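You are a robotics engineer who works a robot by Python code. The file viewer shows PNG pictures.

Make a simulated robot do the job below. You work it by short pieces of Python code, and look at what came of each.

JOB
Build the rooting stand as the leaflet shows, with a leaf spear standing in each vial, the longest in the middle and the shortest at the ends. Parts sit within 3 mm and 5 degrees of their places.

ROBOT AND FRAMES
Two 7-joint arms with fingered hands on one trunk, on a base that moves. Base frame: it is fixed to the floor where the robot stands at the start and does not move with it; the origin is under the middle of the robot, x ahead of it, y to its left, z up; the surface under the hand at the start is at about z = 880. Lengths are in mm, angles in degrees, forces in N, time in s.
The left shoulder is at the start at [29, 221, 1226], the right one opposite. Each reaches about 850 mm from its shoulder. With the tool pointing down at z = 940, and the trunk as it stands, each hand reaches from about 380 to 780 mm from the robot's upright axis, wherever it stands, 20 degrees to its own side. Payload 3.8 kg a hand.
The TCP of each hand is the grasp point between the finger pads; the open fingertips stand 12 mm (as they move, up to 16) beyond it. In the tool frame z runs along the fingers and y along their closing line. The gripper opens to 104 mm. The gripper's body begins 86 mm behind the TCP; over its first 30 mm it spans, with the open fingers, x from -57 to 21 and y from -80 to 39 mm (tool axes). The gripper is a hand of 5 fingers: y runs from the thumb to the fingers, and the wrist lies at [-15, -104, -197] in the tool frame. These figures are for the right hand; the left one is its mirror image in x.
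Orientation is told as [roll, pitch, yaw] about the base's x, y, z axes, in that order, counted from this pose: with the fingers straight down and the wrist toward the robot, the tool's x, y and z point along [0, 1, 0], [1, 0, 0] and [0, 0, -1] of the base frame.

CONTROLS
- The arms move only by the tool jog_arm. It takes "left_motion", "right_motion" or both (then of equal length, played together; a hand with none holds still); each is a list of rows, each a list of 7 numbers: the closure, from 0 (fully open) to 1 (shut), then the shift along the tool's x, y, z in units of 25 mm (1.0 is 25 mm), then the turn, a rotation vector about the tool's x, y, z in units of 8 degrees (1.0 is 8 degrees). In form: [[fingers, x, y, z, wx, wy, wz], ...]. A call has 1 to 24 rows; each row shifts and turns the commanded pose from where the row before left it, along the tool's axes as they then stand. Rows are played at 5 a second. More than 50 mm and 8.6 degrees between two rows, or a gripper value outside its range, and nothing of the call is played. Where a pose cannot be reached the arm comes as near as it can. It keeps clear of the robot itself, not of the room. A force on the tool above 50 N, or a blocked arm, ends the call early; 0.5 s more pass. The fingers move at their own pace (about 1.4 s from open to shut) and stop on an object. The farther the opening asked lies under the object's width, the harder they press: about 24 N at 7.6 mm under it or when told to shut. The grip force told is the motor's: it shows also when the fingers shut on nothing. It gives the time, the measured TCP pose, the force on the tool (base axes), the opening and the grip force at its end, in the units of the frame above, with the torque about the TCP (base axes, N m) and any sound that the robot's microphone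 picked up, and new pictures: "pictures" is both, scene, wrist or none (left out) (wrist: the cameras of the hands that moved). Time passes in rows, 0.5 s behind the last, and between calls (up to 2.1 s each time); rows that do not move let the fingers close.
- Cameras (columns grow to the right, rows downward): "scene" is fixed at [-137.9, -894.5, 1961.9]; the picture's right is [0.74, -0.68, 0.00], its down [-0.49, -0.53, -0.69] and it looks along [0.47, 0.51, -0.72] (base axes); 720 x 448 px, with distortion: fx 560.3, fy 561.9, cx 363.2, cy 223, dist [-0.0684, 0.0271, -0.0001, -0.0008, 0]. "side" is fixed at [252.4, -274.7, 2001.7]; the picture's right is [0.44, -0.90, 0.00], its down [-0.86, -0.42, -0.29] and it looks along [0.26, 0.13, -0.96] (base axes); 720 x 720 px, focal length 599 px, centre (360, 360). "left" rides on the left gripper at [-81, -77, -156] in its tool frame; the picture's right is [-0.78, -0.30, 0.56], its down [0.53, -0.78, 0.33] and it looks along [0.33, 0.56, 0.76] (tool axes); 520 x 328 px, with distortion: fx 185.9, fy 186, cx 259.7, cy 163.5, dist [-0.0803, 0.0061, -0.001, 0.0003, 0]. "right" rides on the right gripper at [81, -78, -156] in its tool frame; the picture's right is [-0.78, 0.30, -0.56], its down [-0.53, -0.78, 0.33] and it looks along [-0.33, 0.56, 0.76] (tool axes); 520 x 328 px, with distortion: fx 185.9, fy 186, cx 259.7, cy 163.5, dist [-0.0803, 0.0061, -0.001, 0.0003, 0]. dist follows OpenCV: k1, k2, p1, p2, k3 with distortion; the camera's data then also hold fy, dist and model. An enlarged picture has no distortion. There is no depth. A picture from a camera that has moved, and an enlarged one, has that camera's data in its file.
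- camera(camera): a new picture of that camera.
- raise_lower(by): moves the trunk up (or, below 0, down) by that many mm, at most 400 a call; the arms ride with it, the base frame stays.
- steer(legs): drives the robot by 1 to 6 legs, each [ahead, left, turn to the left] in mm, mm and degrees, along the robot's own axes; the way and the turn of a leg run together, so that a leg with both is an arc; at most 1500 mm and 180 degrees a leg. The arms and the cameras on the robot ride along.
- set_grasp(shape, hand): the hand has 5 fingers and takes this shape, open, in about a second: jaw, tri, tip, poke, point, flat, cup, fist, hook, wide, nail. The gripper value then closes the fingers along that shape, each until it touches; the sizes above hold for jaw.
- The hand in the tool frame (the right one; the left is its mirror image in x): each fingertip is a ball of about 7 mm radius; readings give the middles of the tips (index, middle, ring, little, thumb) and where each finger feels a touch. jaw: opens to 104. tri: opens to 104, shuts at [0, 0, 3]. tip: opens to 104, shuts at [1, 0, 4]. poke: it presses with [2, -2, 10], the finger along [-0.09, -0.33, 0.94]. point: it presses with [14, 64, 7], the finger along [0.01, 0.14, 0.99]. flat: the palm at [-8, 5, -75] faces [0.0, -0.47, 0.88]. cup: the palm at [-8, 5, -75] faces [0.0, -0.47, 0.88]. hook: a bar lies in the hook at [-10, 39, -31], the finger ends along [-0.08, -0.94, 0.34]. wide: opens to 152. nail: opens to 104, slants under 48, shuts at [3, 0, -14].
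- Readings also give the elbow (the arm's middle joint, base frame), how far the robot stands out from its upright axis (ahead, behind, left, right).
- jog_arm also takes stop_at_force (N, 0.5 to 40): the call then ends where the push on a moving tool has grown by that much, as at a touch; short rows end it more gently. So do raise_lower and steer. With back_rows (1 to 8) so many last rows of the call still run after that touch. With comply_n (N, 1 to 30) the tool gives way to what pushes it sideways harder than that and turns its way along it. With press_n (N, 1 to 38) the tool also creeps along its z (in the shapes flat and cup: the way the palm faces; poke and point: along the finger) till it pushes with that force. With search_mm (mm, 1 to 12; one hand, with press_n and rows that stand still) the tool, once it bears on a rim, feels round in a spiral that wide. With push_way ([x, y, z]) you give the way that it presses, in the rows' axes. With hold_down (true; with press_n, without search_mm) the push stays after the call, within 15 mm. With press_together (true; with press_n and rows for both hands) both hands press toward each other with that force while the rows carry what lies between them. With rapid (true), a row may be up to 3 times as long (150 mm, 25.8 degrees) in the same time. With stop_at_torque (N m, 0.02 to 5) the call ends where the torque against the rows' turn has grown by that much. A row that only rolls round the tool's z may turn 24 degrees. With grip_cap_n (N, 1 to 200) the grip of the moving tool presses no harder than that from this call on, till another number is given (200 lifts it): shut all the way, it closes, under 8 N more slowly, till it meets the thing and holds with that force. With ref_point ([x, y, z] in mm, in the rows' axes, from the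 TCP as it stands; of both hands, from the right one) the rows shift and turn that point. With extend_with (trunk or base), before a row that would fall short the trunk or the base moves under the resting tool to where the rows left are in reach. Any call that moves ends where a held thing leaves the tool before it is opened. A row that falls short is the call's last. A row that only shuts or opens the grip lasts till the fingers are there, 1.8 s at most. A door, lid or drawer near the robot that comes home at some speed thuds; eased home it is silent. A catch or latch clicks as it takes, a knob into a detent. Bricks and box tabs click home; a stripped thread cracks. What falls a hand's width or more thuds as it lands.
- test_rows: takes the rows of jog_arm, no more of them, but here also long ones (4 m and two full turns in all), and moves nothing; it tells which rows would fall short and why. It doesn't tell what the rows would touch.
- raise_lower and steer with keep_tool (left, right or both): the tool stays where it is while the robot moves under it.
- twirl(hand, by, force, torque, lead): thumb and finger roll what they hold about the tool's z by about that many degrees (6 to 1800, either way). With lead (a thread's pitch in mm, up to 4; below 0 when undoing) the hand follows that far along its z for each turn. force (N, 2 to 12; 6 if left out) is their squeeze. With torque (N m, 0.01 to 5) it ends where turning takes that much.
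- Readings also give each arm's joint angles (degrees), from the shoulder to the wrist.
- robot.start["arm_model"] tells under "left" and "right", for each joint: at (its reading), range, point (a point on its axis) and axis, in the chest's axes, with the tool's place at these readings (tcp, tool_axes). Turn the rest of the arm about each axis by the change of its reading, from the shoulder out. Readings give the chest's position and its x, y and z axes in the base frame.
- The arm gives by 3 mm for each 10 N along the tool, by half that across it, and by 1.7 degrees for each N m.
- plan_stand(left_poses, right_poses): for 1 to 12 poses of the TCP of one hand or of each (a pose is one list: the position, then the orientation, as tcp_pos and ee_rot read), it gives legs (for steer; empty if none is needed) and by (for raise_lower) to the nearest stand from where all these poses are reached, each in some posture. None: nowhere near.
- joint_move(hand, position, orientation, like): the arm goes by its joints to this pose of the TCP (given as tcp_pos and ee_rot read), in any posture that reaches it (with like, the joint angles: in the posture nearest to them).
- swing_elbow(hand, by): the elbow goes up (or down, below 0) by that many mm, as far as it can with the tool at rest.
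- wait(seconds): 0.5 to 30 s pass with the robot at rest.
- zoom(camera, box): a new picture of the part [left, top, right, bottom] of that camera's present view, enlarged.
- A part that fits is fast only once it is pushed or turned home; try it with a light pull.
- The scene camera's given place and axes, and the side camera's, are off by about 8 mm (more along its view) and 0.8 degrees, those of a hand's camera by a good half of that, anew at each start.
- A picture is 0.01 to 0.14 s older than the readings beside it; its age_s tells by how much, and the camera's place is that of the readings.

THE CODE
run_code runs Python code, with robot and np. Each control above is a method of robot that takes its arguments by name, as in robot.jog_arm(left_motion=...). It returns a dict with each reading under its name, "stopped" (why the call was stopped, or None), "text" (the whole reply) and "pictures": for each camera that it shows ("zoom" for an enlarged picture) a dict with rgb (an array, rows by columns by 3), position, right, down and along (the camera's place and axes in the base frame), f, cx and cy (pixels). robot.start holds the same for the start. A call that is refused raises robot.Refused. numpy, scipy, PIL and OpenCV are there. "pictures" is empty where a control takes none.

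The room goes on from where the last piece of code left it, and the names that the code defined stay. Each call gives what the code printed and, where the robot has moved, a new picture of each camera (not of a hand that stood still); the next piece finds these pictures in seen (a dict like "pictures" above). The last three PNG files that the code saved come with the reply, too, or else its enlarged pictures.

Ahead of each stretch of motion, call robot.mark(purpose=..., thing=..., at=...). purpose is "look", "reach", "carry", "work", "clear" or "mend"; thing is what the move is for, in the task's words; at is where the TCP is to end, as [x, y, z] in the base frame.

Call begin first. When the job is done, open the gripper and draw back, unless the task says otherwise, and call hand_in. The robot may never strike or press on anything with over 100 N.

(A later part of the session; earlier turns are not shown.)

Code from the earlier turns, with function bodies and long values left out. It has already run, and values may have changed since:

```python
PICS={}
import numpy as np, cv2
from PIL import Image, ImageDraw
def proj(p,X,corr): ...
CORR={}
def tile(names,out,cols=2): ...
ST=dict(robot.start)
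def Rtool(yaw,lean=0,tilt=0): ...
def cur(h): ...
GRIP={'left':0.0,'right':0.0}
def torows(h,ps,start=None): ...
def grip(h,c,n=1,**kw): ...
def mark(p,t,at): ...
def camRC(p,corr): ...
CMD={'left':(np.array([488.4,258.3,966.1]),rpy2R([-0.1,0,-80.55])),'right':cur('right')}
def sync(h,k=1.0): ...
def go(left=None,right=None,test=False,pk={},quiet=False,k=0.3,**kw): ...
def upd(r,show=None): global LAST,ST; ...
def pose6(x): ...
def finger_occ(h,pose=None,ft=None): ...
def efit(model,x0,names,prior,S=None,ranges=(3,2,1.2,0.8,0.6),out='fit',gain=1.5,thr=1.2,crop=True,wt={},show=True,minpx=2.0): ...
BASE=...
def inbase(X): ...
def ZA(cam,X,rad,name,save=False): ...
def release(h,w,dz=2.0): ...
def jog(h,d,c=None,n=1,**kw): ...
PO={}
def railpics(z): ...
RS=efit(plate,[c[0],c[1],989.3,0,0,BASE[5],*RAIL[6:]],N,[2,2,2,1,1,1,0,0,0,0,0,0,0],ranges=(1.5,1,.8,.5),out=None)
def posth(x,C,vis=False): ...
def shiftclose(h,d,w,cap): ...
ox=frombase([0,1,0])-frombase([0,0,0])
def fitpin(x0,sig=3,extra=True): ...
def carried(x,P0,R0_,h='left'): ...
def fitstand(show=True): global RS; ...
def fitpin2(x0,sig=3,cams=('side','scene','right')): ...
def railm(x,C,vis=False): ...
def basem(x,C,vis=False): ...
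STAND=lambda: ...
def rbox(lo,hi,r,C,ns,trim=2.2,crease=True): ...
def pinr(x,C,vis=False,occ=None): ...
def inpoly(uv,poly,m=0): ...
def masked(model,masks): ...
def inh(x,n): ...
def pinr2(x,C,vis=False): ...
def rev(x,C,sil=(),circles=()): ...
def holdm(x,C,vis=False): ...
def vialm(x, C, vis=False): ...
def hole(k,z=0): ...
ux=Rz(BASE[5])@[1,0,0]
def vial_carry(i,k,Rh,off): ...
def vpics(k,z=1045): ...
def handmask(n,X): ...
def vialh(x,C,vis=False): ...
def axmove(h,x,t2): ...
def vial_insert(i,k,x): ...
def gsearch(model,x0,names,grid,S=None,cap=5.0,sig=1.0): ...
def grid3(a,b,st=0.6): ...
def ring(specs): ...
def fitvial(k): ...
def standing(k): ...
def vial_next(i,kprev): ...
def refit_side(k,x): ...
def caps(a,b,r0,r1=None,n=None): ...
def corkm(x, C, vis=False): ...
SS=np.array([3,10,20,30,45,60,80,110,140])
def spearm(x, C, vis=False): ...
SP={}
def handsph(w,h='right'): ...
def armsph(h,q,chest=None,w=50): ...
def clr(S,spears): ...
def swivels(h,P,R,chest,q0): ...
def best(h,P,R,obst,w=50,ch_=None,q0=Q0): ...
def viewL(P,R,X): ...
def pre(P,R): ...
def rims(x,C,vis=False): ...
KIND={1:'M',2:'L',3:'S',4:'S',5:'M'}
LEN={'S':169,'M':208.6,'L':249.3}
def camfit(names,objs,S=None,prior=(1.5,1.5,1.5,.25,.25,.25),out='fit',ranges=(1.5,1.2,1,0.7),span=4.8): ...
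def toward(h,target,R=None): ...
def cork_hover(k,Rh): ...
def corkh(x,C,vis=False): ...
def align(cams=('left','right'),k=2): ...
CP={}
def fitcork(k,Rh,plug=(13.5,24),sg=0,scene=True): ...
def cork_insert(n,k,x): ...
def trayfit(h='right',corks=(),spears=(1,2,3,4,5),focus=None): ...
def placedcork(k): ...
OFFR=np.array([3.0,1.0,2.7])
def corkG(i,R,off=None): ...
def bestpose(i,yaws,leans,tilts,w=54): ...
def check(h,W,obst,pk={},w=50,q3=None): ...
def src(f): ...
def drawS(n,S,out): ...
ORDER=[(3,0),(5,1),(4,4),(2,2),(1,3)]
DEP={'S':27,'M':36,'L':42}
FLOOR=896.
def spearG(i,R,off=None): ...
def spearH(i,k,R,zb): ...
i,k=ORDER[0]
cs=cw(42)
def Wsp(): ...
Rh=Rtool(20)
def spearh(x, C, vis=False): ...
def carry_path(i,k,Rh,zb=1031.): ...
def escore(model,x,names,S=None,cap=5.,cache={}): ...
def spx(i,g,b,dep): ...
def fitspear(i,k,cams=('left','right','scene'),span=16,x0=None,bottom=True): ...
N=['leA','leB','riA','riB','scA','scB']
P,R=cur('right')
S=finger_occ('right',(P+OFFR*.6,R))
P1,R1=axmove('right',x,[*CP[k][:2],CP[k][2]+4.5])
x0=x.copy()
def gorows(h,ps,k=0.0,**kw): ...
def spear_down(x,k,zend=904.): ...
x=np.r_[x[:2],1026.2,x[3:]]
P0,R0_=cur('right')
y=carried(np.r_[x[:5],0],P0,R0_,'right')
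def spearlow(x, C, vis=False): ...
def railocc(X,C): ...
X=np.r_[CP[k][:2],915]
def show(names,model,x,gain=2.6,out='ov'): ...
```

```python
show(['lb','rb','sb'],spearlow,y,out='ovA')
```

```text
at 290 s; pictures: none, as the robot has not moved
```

```python
def show(names,model,x,gain=2.6,out='ov'):
    ims=[]
    for n in names:
        p=PICS[n]; R_,C=camRC(p,CORR); H_,W_=p['rgb'].shape[:2]; a0=(W_-H_)//2; kk=520/H_
        im=Image.fromarray(np.clip(p['rgb'][:,a0:a0+H_]*gain,0,255).astype(np.uint8)).resize((520,520),Image.BICUBIC); D=ImageDraw.Draw(im)
        Xm,_=model(x,C); v_=model(x,C,True)
        for a,b in (proj(p,Xm[v_],CORR)-[a0,0])*kk: D.ellipse([a-1,b-1,a+.5,b+.5],fill=(255,0,0))
        ims.append(im)
    tile(ims,out,3)
show(['lb','rb','sb'],spearlow,y,out='ovB')
```

```text
at 290 s; pictures: ovB.png
```

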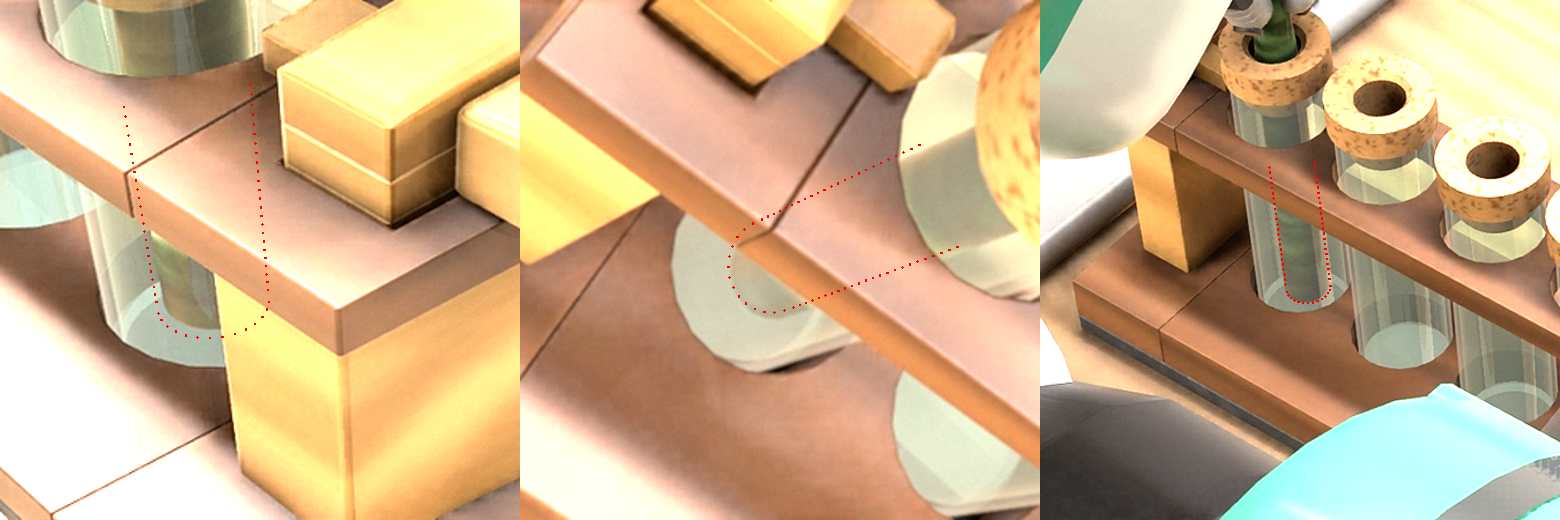

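```python
def setdown(n=8,st=1.2,shift=(0,0),f=1.5):
    P,R=CMD['right']; z0=cur('right')[0][2]
    ps=[(P+np.r_[np.array(shift)*min(1,(j+1)/2),-st*(j+1)],R,1.0) for j in range(n)]
    r=gorows('right',ps,stop_at_force=f); print('went down',z0-cur('right')[0][2],ST['right_fingertips']); return r
r=setdown(8,1.2,(-0.4,0.5))
y2=carried(np.r_[x[:5],0],P0,R0_,'right'); print(y2)
align(k=k); X=np.r_[CP[k][:2],915]; ZA('left',X,40,'lb'); ZA('right',X,40,'rb'); ZA('scene',X,40,'sb'); show(['lb','rb','sb'],spearlow,y2,out='ovC')
ZA('left',np.r_[CP[k][:2],1030],40,'l1',True)
```

```text
STOPPED: stopped in row 8 (right hand): the force on the tool changed by as much as was asked; the commanded pose now lies on the row's line, as far along as the tool got
right P [410.1, -35.3, 1038.3] rot [-2.4, -3.8, 20.2] F [-0.1, 0.3, 0.2] T [-0.01, -0.01, -0.02] w 0.1 g 7.6 q [105, 0, -96, 108, 59, -91, 101]
  touch [[3.2, -1.4, 3.2], [-5.6, 2.0, 5.6], None, None, [-1.0, -2.4, 2.9]]
  extra {'stopped in row 8 (right hand)': "the force on the tool changed by as much as was asked; the commanded pose now lies on the row's line, as far along as the tool got"}
  meas-cmd [0.86 0.89 1.88] stopped stopped in row 8 (right hand): the force on the tool changed by as much as was asked; the commanded pose now lies on the row's line, as far along as the tool got
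went down 5.400000000000091 [[7.0, -3.2, 1.3], [-8.5, 6.0, 4.7], [-25.0, -5.2, -65.5], [-37.2, -4.8, -69.7], [-0.7, -8.4, 2.1]]
[413.89 -37.45 896.23  -0.4   -0.08  -0.03]
  lw 1120 med|e| 0.30 mm;  lw2 758 med|e| 0.23 mm;
  camfit left [-0.68  1.53 -0.36  0.03 -0.03 -0.01] TCP offset in world [ 1.03  1.29 -0.08]
  rw 856 med|e| 0.44 mm;  rw2 308 med|e| 0.25 mm;
  camfit right [ 3.64 -1.71  0.56 -0.21 -0.3  -0.14] TCP offset in world [ 2.17 -0.94  1.68]
at 292 s; pictures: scene, right, side, fit0.png, ovC.png, l1.png
```

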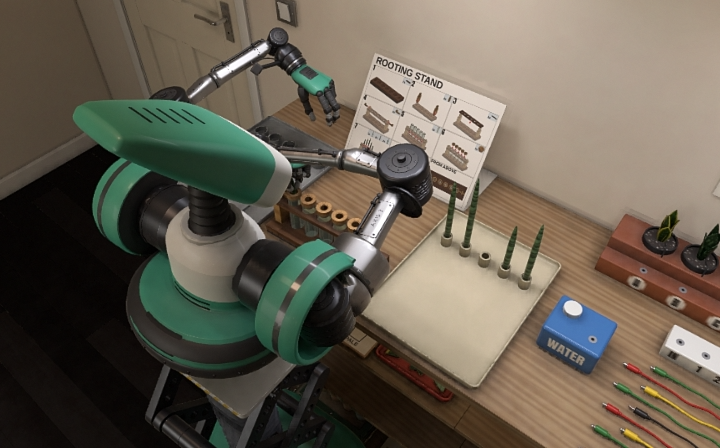

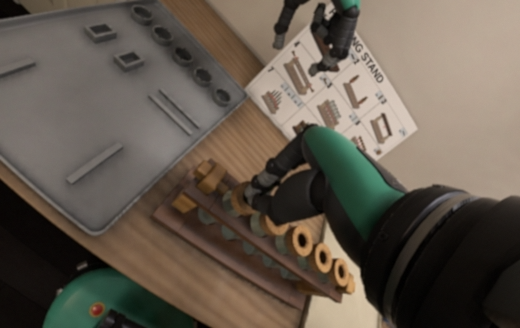

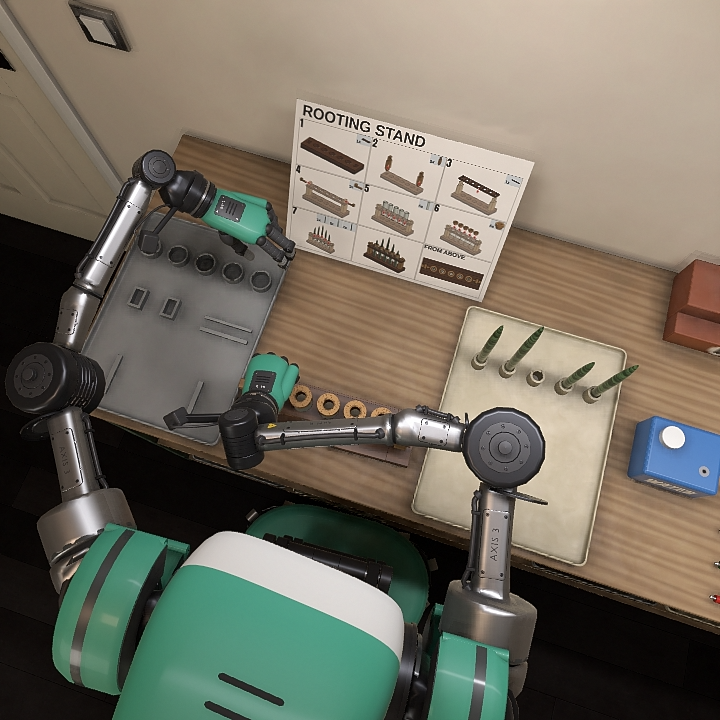

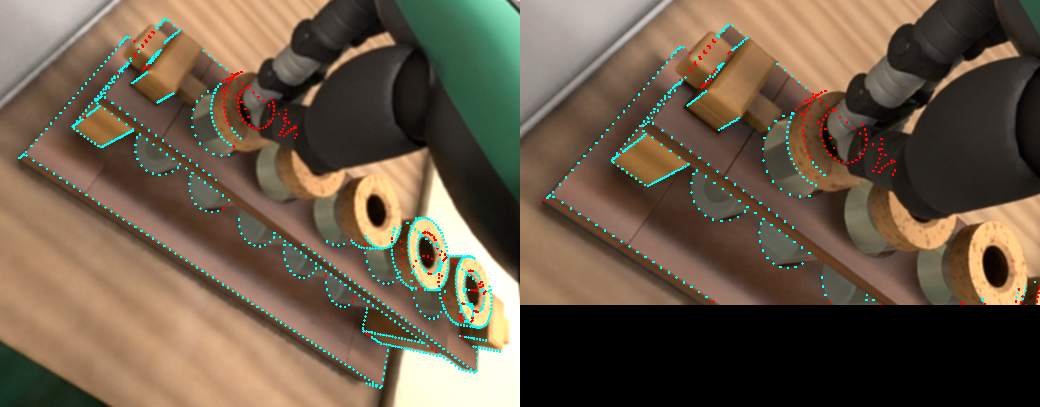

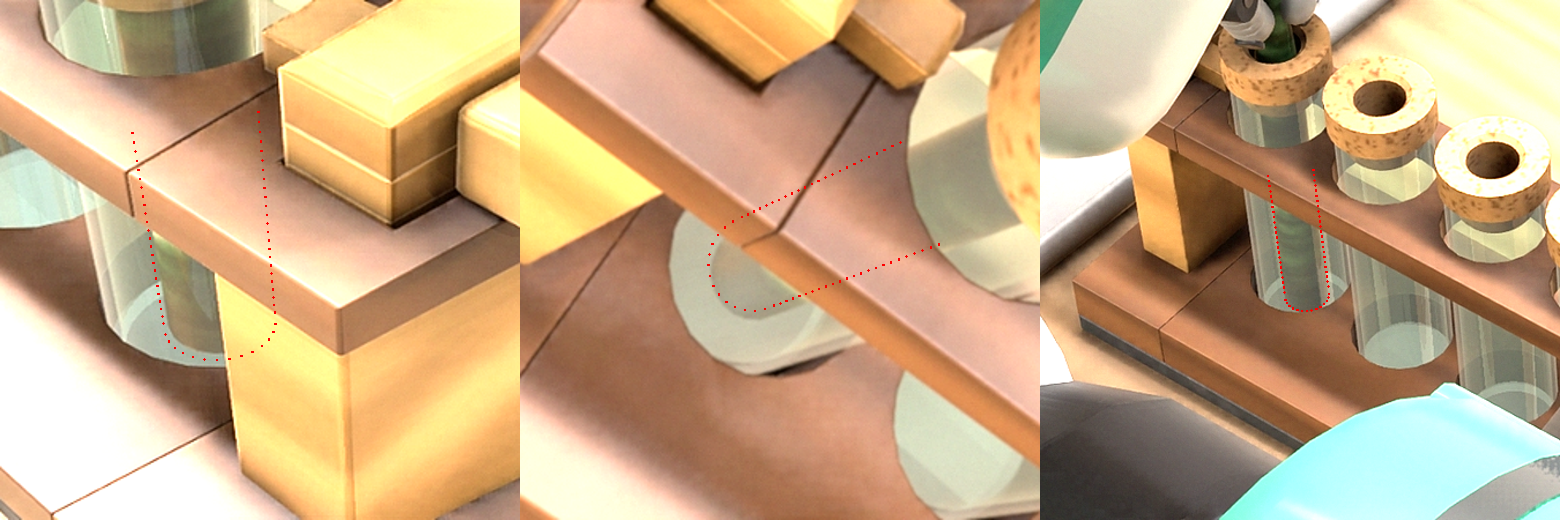

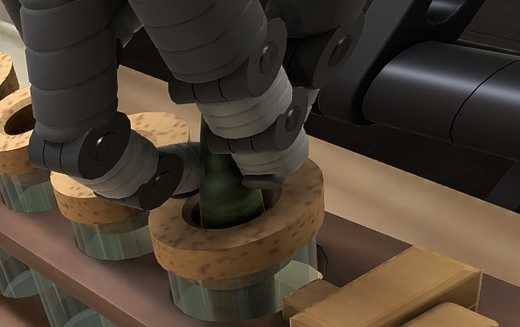

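```python
DEP.update(M=44,L=48,S=28); GOFF=np.array([-1.5,-0.8,3.4])
def spearG(i,R,off=None): return SP[i][:3]-[0,0,DEP[KIND[i]]]-R@GOFF-(OFFR if off is None else off)
def spearH(i,k,R,zb): return np.r_[CP[k][:2],zb+LEN[KIND[i]]-2-DEP[KIND[i]]]-R@GOFF-np.array([2.2,-0.5,1.0])
PUT={0:np.r_[CP[0][:2],FLOOR+167]}; LEFT=[1,2,4,5]
i,k=ORDER[1]; Rg=Rtool(24,-1,-4); G=spearG(i,Rg,np.array([3,2,2.5]))
def Wsp():
    P,R=CMD['right']
    return [(P+[0,0,52],R,cs),([500,-200,1130],Rtool(22,-1,-4),cs),([585,-440,1150],Rg,cs),(G+[-45,-4,92],Rg,cs),(G+[0,0,76],Rg,cs),(G+[0,0,22],Rg,cs)]
pk=dict(v=36,w=6,blend=22)
ps=check('right',Wsp(),[SP[j][:3] for j in (1,2,4)],pk,44); check('right',Wsp(),[SP[5][:3],PUT[0]],pk,44);
```

```text
check: 23 rows, joint margin 13, error 0.0, max q2 86, clearance [226, 245, 252, 252, 236, 206, 178, 153, 130, 113, 93, 76, 63, 51, 52, 61, 81, 86, 83, 73, 55, 44, 40]
check: 23 rows, joint margin 13, error 0.0, max q2 86, clearance [15, 20, 36, 62, 93, 126, 160, 193, 225, 258, 244, 214, 185, 158, 134, 109, 79, 54, 37, 30, 18, 16, 14]
at 292 s; pictures: none, as the robot has not moved
```

```python
def q2s(ps):
    out=[]
    for P_,R_,_ in ps[::2]:
        sw=swivels('right',P_,R_,None,[80,60,-70,104,70,-70,30]); out.append([int(q_[1]) for q_,mg,el in sw if q_[2] in(-80,-60)])
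    return out
for yaw,mid in ((24,[585,-440,1150]),(42,[600,-440,1160]),(50,[605,-430,1165])):
    Rg=Rtool(yaw,-1,-4); G=spearG(i,Rg,np.array([3,2,2.5])); P,R=CMD['right']
    W=[(P+[0,0,52],R,cs),([510,-200,1130],Rtool(30,-1,-4),cs),(mid,Rg,cs),(G+[-35,6,100],Rg,cs),(G+[0,0,76],Rg,cs),(G+[0,0,22],Rg,cs)]
    ps=check('right',W,[SP[j][:3] for j in (1,2,4)],pk,44); print(q2s(ps))
```

```text
check: 23 rows, joint margin 15, error 0.0, max q2 84, clearance [226, 245, 249, 247, 237, 208, 180, 154, 130, 111, 92, 75, 63, 50, 52, 58, 75, 89, 87, 73, 55, 44, 40]
[[0], [5], [21, 11], [36, 29], [49, 44], [62, 59], [73, 71], [82, 81], [84, 84], [83, 82], [80, 79], [81, 80]]
check: 22 rows, joint margin 17, error 0.0, max q2 81, clearance [226, 246, 249, 247, 231, 201, 172, 145, 123, 106, 84, 68, 52, 43, 50, 63, 88, 87, 70, 50, 37, 32]
[[0], [6], [22, 13], [38, 31], [53, 48], [66, 63], [76, 74], [81, 80], [82, 81], [78, 77], [79, 77]]
check: 22 rows, joint margin 18, error 0.0, max q2 79, clearance [226, 246, 249, 247, 231, 201, 172, 146, 124, 106, 85, 70, 52, 39, 46, 61, 85, 87, 69, 47, 34, 28]
[[0], [6], [22, 13], [38, 31], [53, 49], [66, 63], [74, 72], [79, 77], [80, 79], [76, 75], [77, 75]]
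at 292 s; pictures: none, as the robot has not moved
```

```python
Rg=Rtool(42,-1,-4); G=spearG(i,Rg,np.array([3,2,2.5])); P,R=CMD['right']
mark('clear','short spear',P+[0,0,52]); grip('right',cs); P,R=CMD['right']
W=[(P+[0,0,56],R,cs),([510,-200,1130],Rtool(30,-1,-4),cs),([600,-440,1160],Rg,cs),(G+[-35,6,100],Rg,cs),(G+[0,0,76],Rg,cs),(G+[0,0,22],Rg,cs)]
mark('reach','medium spear',G); r=go(right=W,pk=pk,k=0.2)
def placedspear(i,k,out='fit0'):
    L=LEN[KIND[i]]-2; X=np.r_[CP[k][:2],FLOOR]; N=[]
    for cam,n,Y,r_ in (('scene','p1',X+[0,0,L*0.55],L*0.55),('side','p2',X+[0,0,(L+126)/2],max(45,(L-126)*0.5)),('left','p3',X+[0,0,(L+126)/2],max(45,(L-126)*0.8))):
        try: ZA(cam,Y,r_,n); N.append(n)
        except (robot.Refused,ValueError): pass
    def m(x,C,vis=False):
        L=x[5]; s=np.r_[SS[SS<L-132],L-128]; r=np.interp(s,SS,x[6:])
        P,T,V=rev(x,C,[(r[j],L-s[j],r[j+1],L-s[j+1],6) for j in range(len(s)-1)]+[(7.9,6,7.9,45,16)],[])
        if vis:
            if C[1]>-800: V[-32:]=False
            return V
        return P,T
    x0=np.r_[X,0,0,L,SP[i][6:]]; align(('left',))
    x0[:3]+=gsearch(m,x0,N,grid3(2.4,3.6))
    v=efit(m,x0,N,[2,2,3,2,2]+[0]*(len(x0)-5),ranges=(1.5,1,.7,.5),out=out,thr=.7,gain=2)
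    t,Ro=pose6([*v[:5],0]); h_=inbase(hole(k))
    print('spear in',k,'tilt',v[3:5],'bottom',(inbase(t)-h_)[:2],'tip',(inbase(t+Ro@[0,0,L])-h_)[:2],'tip z',(t+Ro@[0,0,L])[2]); PUT[k]=t+Ro@[0,0,L]; return v
v=placedspear(3,0)
d=trayfit(corks=(),spears=LEFT,focus=SP[i][:3]-[0,0,40])
```

```text
right P [410.1, -35.4, 1038.3] rot [-2.4, -3.8, 20.1] F [-0.08, -0.04, 0.19] T [-0.01, -0.04, 0.01] w 43.6 g 0.0 q [105, 0, -96, 108, 59, -91, 101]
right P [688.9, -550.0, 1075.9] rot [-0.9, -4.2, 42.1] F [0.2, 0.5, -0.2] T [-0.03, 0.01, -0.01] w 43.6 g 0.0 q [91, 80, -81, 89, 105, -58, -25]
  meas-cmd [-1.36 -1.34 -0.2 ]
  lw 1263 med|e| 0.30 mm;  lw2 902 med|e| 0.22 mm;
  camfit left [-0.27  0.47 -0.5  -0.09 -0.07  0.03] TCP offset in world [0.47 0.92 0.25]
  p1 73 med|e| 0.10 mm;  p2 48 med|e| 0.27 mm;  p3 48 med|e| 0.13 mm;
spear in 0 tilt [-0.16  0.  ] bottom [ 2.3  -0.17] tip [2.41 0.29] tip z 1065.6997534782536
  ra 179 med|e| 0.10 mm;  rb 198 med|e| 0.36 mm;  rc 314 med|e| 0.43 mm;
  camfit right [ 2.57 -2.93 -0.21  0.06  0.09  0.  ] TCP offset in world [2.52 1.65 3.02]
at 299 s; pictures: scene, right, side, fit0.png, fit.png
```

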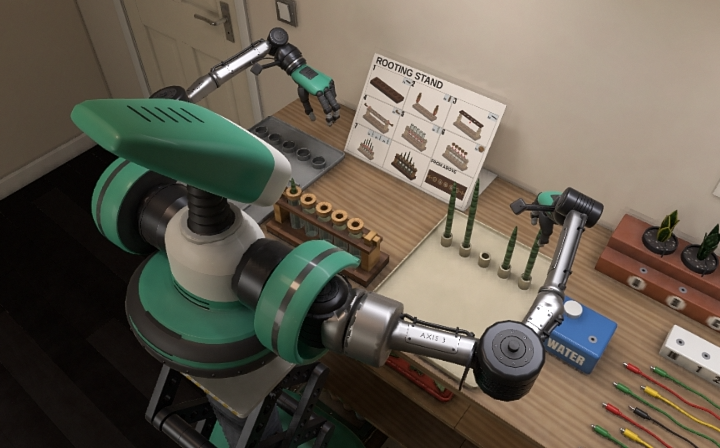

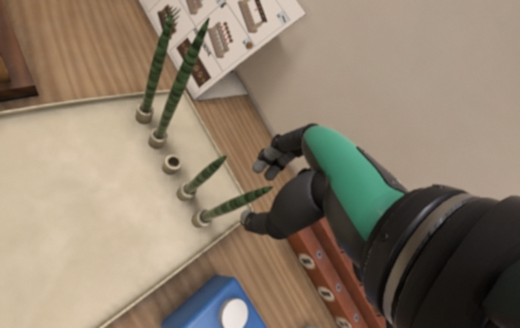

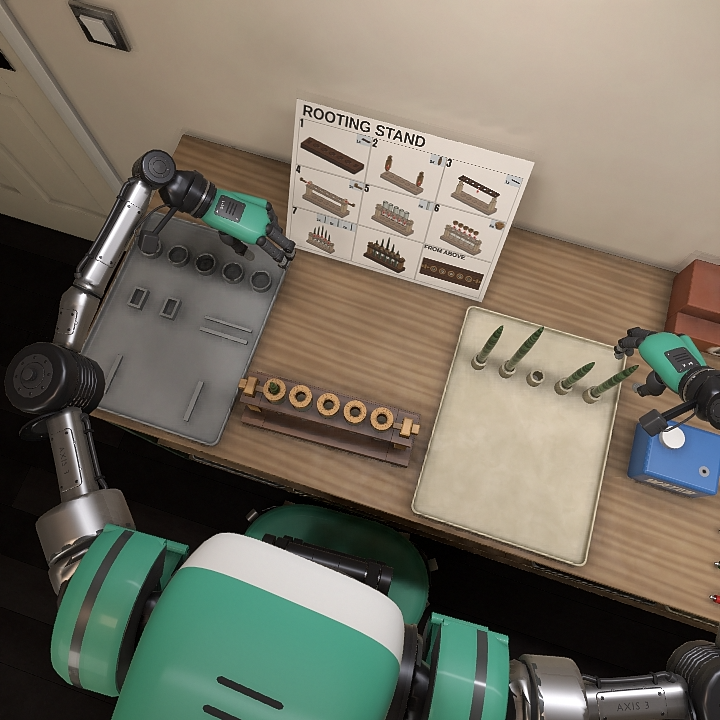

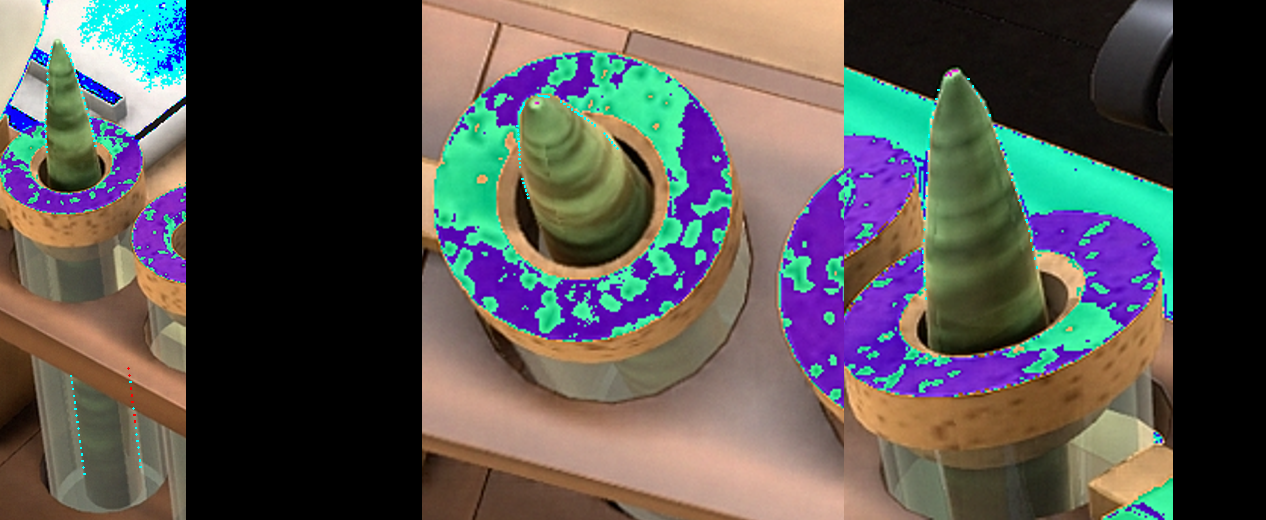

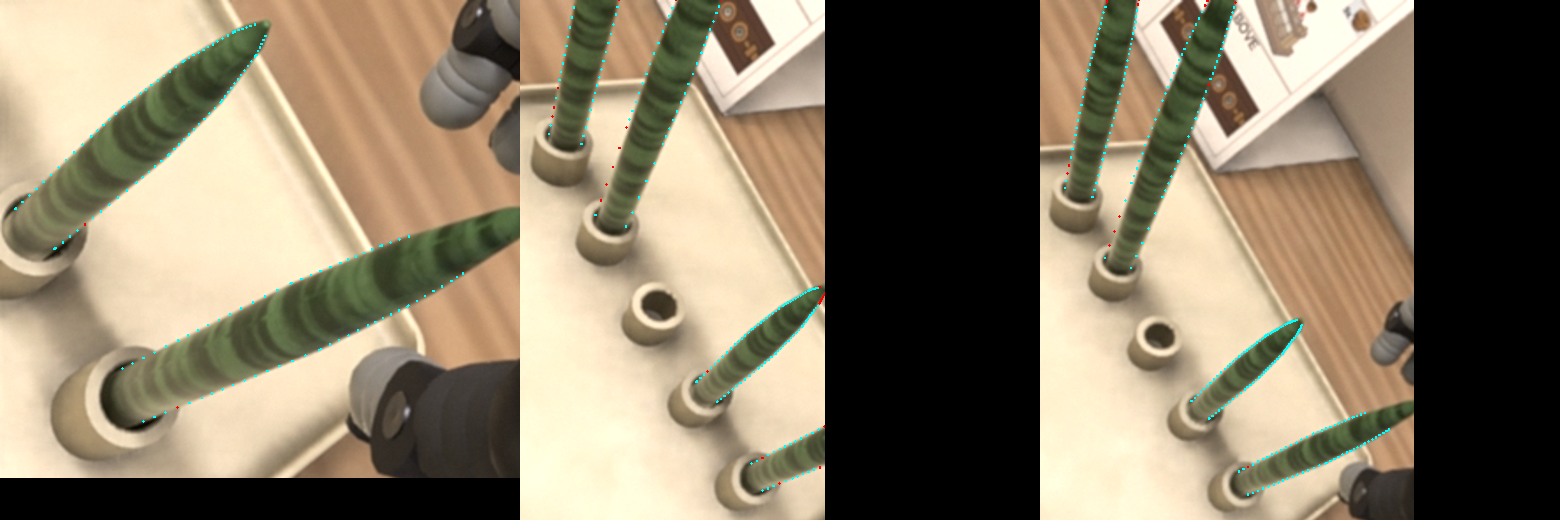

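```python
G=toward('right',spearG(i,Rg,0.7*d+0.3*OFFR)); print(G)
mark('reach','medium spear',G)
r=go(right=[(G,Rg,cs)],pk=dict(v=9,w=3),k=0.0)
grip('right',1.0,grip_cap_n=8); print(ST['right_fingertips'])
ZA('right',SP[i][:3]-[0,0,50],60,'g6',True)
LEFT=[1,2,4]; Rh=Rtool(16,-1,-4)
def carry_path(i,k,Rh,zb=1031.,back=70):
    P,R=CMD['right']; H=spearH(i,k,Rh,zb); top=H[2]
    A=P+[0,0,45]; B=A-ux*back+[0,0,30]
    E=H+ux*55-ox*25+[0,0,14]; M=0.5*(B+E)+ux*8; M[2]=top+5
    return [(A,R,1),(B,R,1),(M,Rh,1),(E,Rh,1),(H+[0,0,9],Rh,1),(H,Rh,1)]
def checkcarry(W,i,obst,pk):
    ps=check('right',W,obst,pk,14); hang=LEN[KIND[i]]-DEP[KIND[i]]
    cl=[int(clr(caps(p[0]+OFFR,p[0]+OFFR-[0,0,hang],9),obst).min()) for p in ps]; print(' spear clearance',cl)
    print(' bottom in stand frame',[inbase(p[0]-[0,0,hang+2]).round().astype(int).tolist() for p in ps[-14:]]); print(' q2',q2s(ps)); return ps
W=carry_path(i,k,Rh,back=65); W.insert(2,(np.array([590,-400,1180.]),Rtool(36,-1,-4),1)); print([w[0].round().tolist() for w in W])
pk=dict(v=33,w=4,blend=20)
ps=checkcarry(W,i,[SP[j][:3] for j in LEFT]+list(PUT.values()),pk)
```

```text
[ 691.69 -547.04 1053.83]
right P [692.3, -548.0, 1052.3] rot [-0.9, -4.3, 42.1] F [-0.8, 0.7, 0.4] T [0.01, -0.01, -0.01] w 43.6 g 0.0 q [89, 80, -81, 89, 105, -55, -26]
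  meas-cmd [ 0.61 -0.96 -1.53]
right P [692.4, -548.0, 1052.2] rot [-0.9, -4.3, 42.1] F [-0.07, 0.0, 0.16] T [0.02, 0.01, -0.02] w 3.4 g 0.0 q [89, 80, -81, 89, 105, -55, -26]
  touch [None, None, None, None, [-0.2, -4.4, 2.7]]
[[9.4, 4.8, 4.5], [-7.7, 7.1, 4.1], [-25.3, -7.0, -55.9], [-35.7, -7.8, -62.4], [-0.5, -11.6, 2.9]]
[[692.0, -547.0, 1099.0], [628.0, -560.0, 1129.0], [590.0, -400.0, 1180.0], [562.0, -325.0, 1201.0], [480.0, -94.0, 1210.0], [421.0, -80.0, 1205.0], [421.0, -80.0, 1196.0]]
check: 25 rows, joint margin 22, error 0.0, max q2 88, clearance [30, 41, 59, 82, 89, 94, 76, 66, 61, 67, 75, 85, 96, 110, 132, 150, 172, 196, 203, 181, 163, 147, 139, 133, 125]
 spear clearance [35, 35, 42, 59, 54, 51, 61, 67, 58, 61, 68, 68, 71, 77, 94, 117, 143, 172, 150, 119, 89, 58, 39, 29, 27]
 bottom in stand frame [[94, -253, 117], [91, -238, 121], [88, -219, 125], [84, -187, 127], [79, -155, 128], [75, -122, 129], [71, -90, 131], [66, -58, 132], [62, -25, 133], [58, 7, 134], [39, 33, 133], [17, 43, 131], [2, 49, 128], [0, 50, 121]]
 q2 [[78, 77], [82, 82], [88, 88], [84, 83], [77, 75], [70, 68], [64, 61], [54, 50], [42, 36], [29, 23], [17, 9], [10], [9]]
at 303 s; pictures: scene, right, side, g6.png
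```

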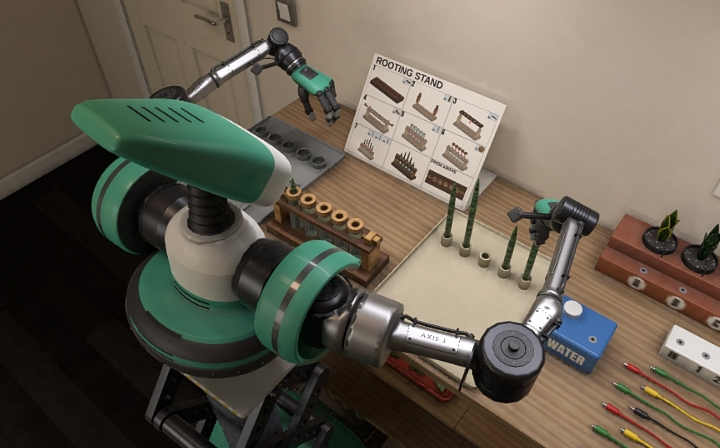

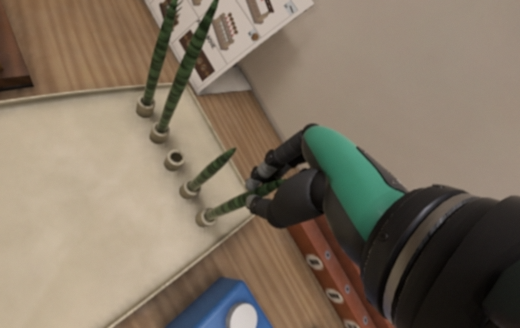

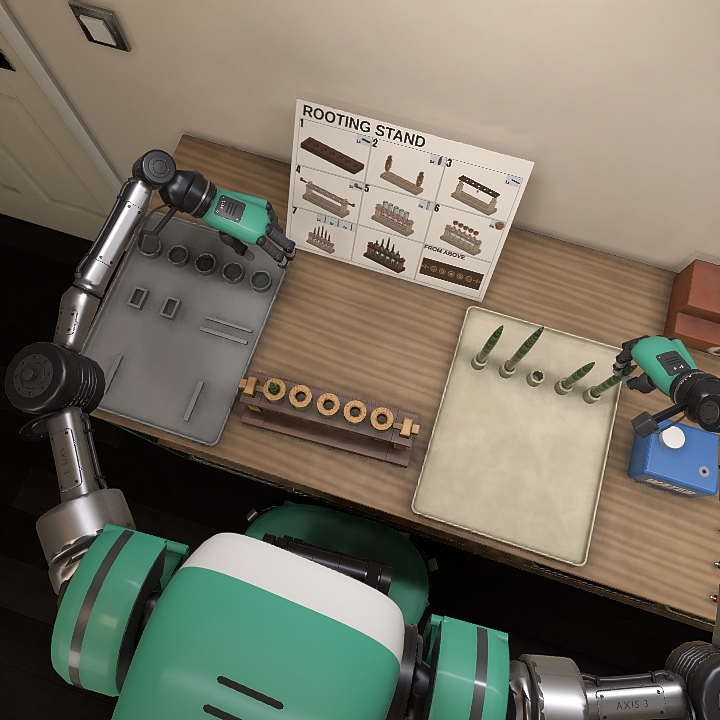

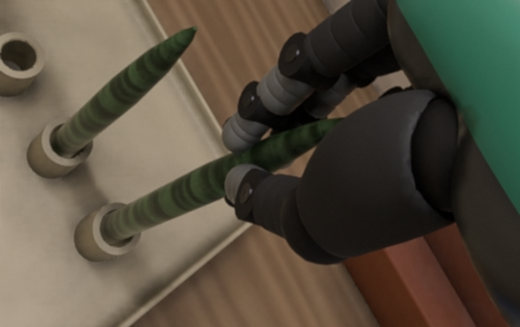

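```python
r=robot.wait(seconds=0.5); upd(r,['right']); print(ST['right_fingertips'])
P,R=cur('right'); ZA('right',P,30,'g7'); ZA('scene',P,35,'s1'); ZA('side',P,35,'s2')
show(['g7','s1','s2'],spearm,SP[i],gain=2.2,out='ovD')
```

```text
right P [692.4, -548.0, 1052.1] rot [-0.9, -4.2, 42.1] F [-0.02, -0.06, -0.09] T [0.0, 0.0, 0.0] w 1.5 g 5.4 q [89, 80, -81, 89, 105, -55, -26]
  touch [[2.3, 1.0, 3.8], [-4.6, 1.3, 2.8], None, None, [-0.9, -4.0, 3.3]]
[[7.9, 1.9, 3.9], [-8.7, 4.8, 3.3], [-25.6, -7.1, -56.9], [-35.3, -8.2, -63.7], [-0.4, -9.4, 1.4]]
at 303 s; pictures: scene, side, ovD.png
```

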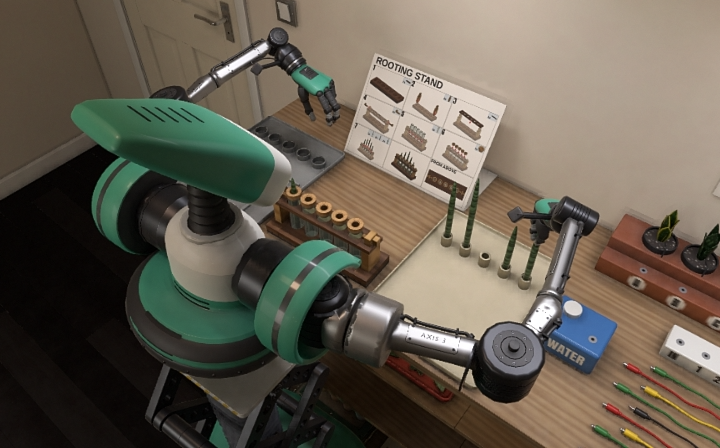

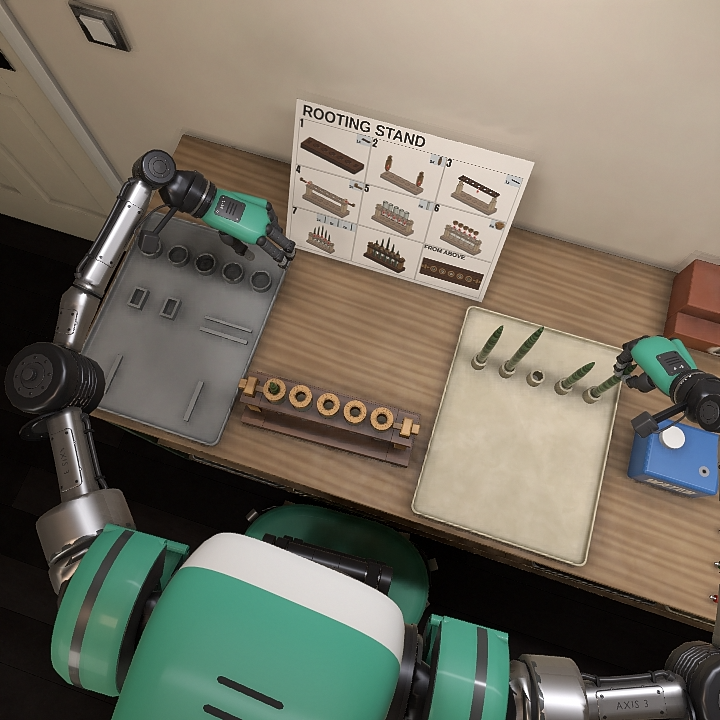

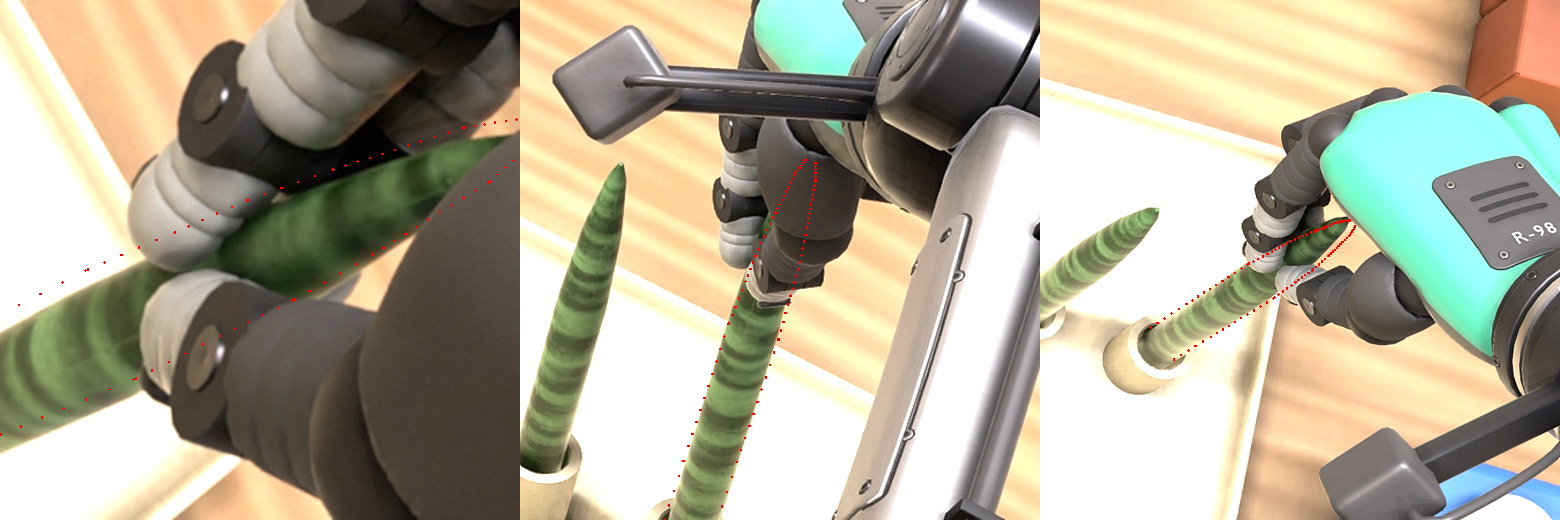

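```python
P,R=CMD['right']; mark('carry','medium spear',spearH(i,k,Rh,FLOOR))
W=carry_path(i,k,Rh); H=W[-1][0]
W=[(P+[0,0,48],R,1),(np.array([655,-538,1135.]),R,1),(np.array([630,-478,1170.]),R,1),(np.array([598,-385,1195.]),Rtool(36,-1,-4),1)]+W[-3:]
r=go(right=[(P+[0,0,18],R,1)],pk=dict(v=8,w=3,vend=0.7),k=0.0); print(ST['right_fingertips'])
pk=dict(v=33,w=4,blend=20)
ps=checkcarry(W,i,[SP[j][:3] for j in LEFT]+list(PUT.values()),pk)
ZA('scene',SP[i][:3]-[0,0,80],110,'s1'); S=finger_occ('right',(cur('right')[0]+OFFR,R))
ZA('side',SP[i][:3]-[0,0,10],40,'s2'); ZA('scene',SP[i][:3]-[0,0,60],70,'s1'); ZA('right',cur('right')[0],40,'g7'); y=SP[i].copy(); y[2]+=18; show(['g7','s1','s2'],spearm,y,gain=2.2,out='ovE')
```

```text
right P [689.9, -549.5, 1069.9] rot [-0.9, -4.3, 42.1] F [-0.5, -0.9, -1.1] T [-0.01, 0.01, 0.02] w 0.6 g 5.5 q [90, 79, -80, 89, 104, -58, -25]
  touch [[4.2, 0.5, 3.7], [-5.0, 2.0, 3.5], None, None, [-1.5, -3.9, 2.9]]
  meas-cmd [-1.79 -2.46 -1.93]
[[9.1, 2.8, 4.9], [-7.1, 4.5, 4.2], [-24.8, -6.3, -64.1], [-37.2, -6.5, -70.3], [1.3, -9.4, 2.5]]
check: 22 rows, joint margin 25, error 0.0, max q2 81, clearance [38, 51, 69, 84, 83, 69, 60, 60, 70, 88, 111, 130, 150, 173, 198, 202, 180, 162, 146, 139, 132, 125]
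 spear clearance [35, 32, 30, 25, 29, 48, 51, 45, 53, 58, 70, 91, 116, 144, 173, 148, 117, 88, 57, 38, 29, 27]
 bottom in stand frame [[109, -274, 120], [104, -243, 122], [98, -211, 123], [92, -180, 125], [87, -148, 126], [81, -117, 128], [75, -85, 129], [70, -54, 131], [64, -22, 133], [58, 9, 134], [38, 33, 133], [16, 43, 131], [2, 49, 128], [0, 50, 121]]
 q2 [[78, 77], [81, 80], [80, 79], [76, 75], [70, 67], [61, 58], [50, 46], [37, 31], [24, 17], [12], [9]]
at 305 s; pictures: scene, right, side, ovE.png
```

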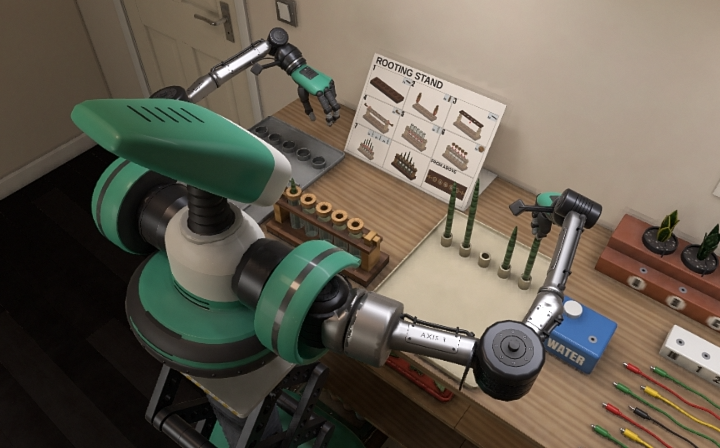

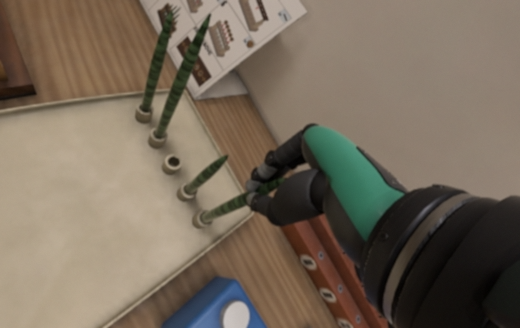

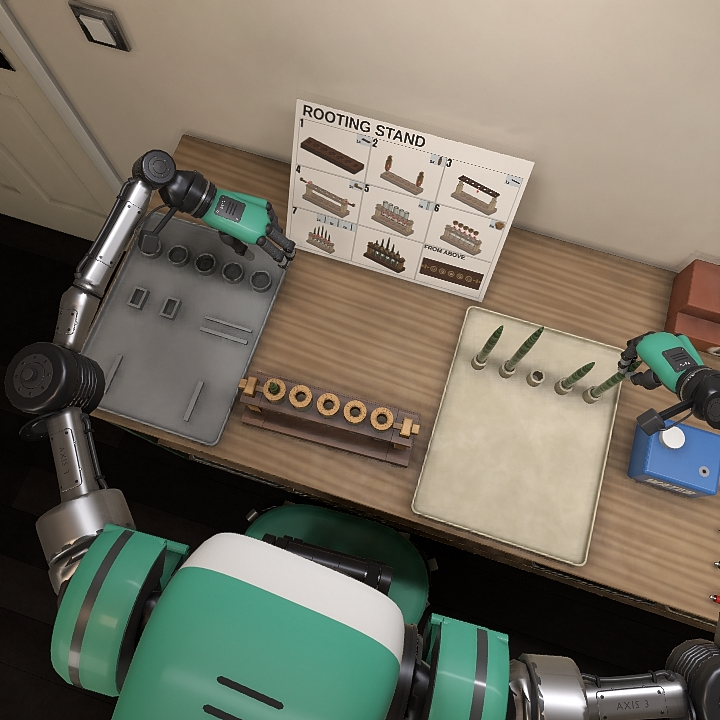

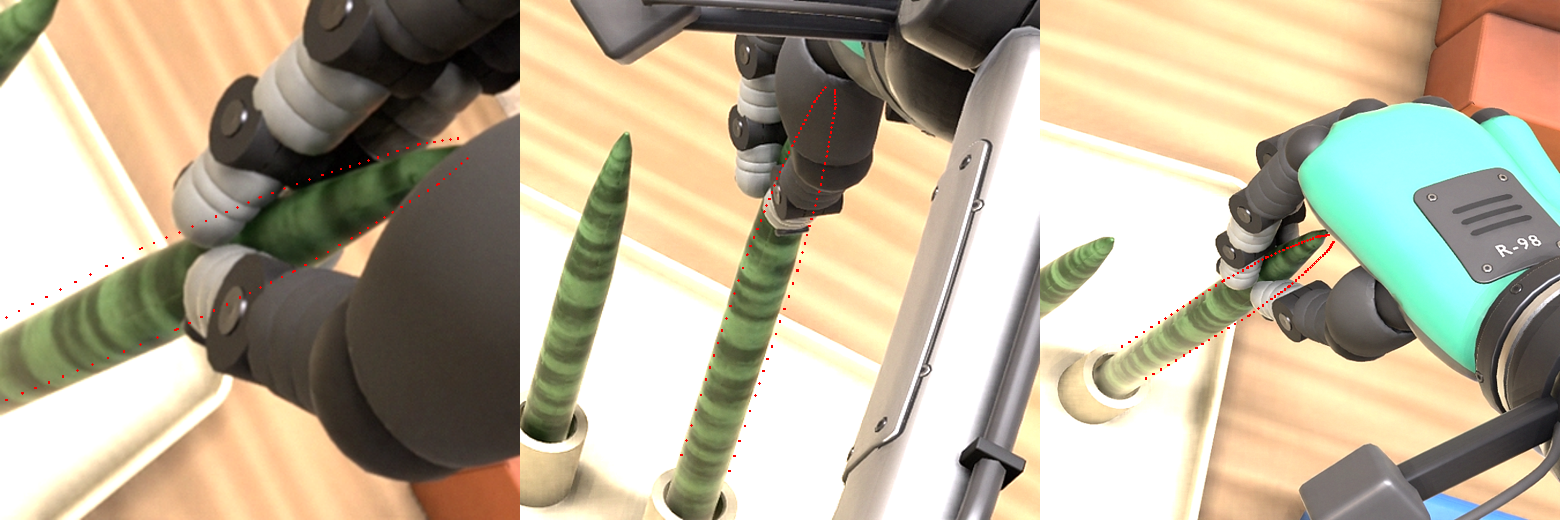

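```python
mark('carry','medium spear',spearH(i,k,Rh,FLOOR))
r=go(right=W,pk=pk,k=0.2); print(ST['right_fingertips'])
def fitspear(i,k,cams=('left','right','scene'),span=16,x0=None):
    P,R=cur('right'); d=align(k=k); L=LEN[KIND[i]]-2; dep=DEP[KIND[i]]; g=P+d+R@[-0.5,-0.5,3.4]; b=g-[0,0,L-dep]
    N=[]
    for cam in cams:
        for n,X,r_ in ((cam[:2]+'A',0.5*(g+b),(L-dep)*0.62),(cam[:2]+'B',b+[0,0,12],42)):
            try: ZA(cam,X,r_*(0.6 if (cam=='right' and n[-1]=='A') else 1),n); N.append(n)
            except (robot.Refused,ValueError): pass
    S=finger_occ('right',(P+d,R))
    if x0 is None:
        NA=[n for n in N if n[-1]=='A']; gs=np.arange(-span,span+.1,2.)
        c=[spx(i,g,b+[u,v_,0],dep) for u in gs for v_ in gs]; x0=c[int(np.argmax([escore(spearh,y,NA,S) for y in c]))]
        x0[:3]+=gsearch(spearh,x0,N,grid3(2.4,3.0),S); pz=3
    else:
        x0=x0.copy(); x0[:3]+=gsearch(spearh,x0,N,grid3(2.4,0.1),S); pz=0.5
    x=efit(spearh,x0,N,[3,3,pz,2,2]+[0]*(len(x0)-5),S=S,ranges=(1.5,1.2,.8,.5),gain=1.7)
    t,Ro=pose6([*x[:5],0]); gp=t+Ro@[0,0,L-dep]
    print('spear',x[:5],'bottom - bore',t-CP[k][:3],'grip in tool',R.T@(gp-P-d)); return x
def spx(i,g,b,dep):
    a=(g-b)/np.linalg.norm(g-b); L=LEN[KIND[i]]-2
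    return np.r_[g-a*(L-dep),np.degrees(-np.arcsin(a[1])),np.degrees(np.arctan2(a[0],a[2])),L,SP[i][6:]]
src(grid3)
x=fitspear(i,k)
```

```text
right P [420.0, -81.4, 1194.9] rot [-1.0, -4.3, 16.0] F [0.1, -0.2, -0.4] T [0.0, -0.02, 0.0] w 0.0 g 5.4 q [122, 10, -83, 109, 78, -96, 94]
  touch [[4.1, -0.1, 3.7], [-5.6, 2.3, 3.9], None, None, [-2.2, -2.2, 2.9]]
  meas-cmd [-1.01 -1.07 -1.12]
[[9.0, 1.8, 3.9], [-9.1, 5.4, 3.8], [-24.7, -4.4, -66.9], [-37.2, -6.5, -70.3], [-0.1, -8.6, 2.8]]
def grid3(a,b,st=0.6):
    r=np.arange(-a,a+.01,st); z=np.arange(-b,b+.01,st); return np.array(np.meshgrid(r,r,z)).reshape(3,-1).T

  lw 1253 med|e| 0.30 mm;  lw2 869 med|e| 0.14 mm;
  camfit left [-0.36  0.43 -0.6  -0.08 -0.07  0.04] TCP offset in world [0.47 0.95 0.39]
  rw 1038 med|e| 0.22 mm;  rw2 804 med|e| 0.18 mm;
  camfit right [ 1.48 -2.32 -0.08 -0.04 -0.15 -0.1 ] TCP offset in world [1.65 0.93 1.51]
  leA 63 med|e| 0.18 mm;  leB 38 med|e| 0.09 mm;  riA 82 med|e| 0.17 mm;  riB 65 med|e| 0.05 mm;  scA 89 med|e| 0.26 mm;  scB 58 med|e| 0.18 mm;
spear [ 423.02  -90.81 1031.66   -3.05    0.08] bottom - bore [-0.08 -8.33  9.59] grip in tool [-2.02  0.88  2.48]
at 309 s; pictures: scene, right, side, fit0.png, fit.png
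```

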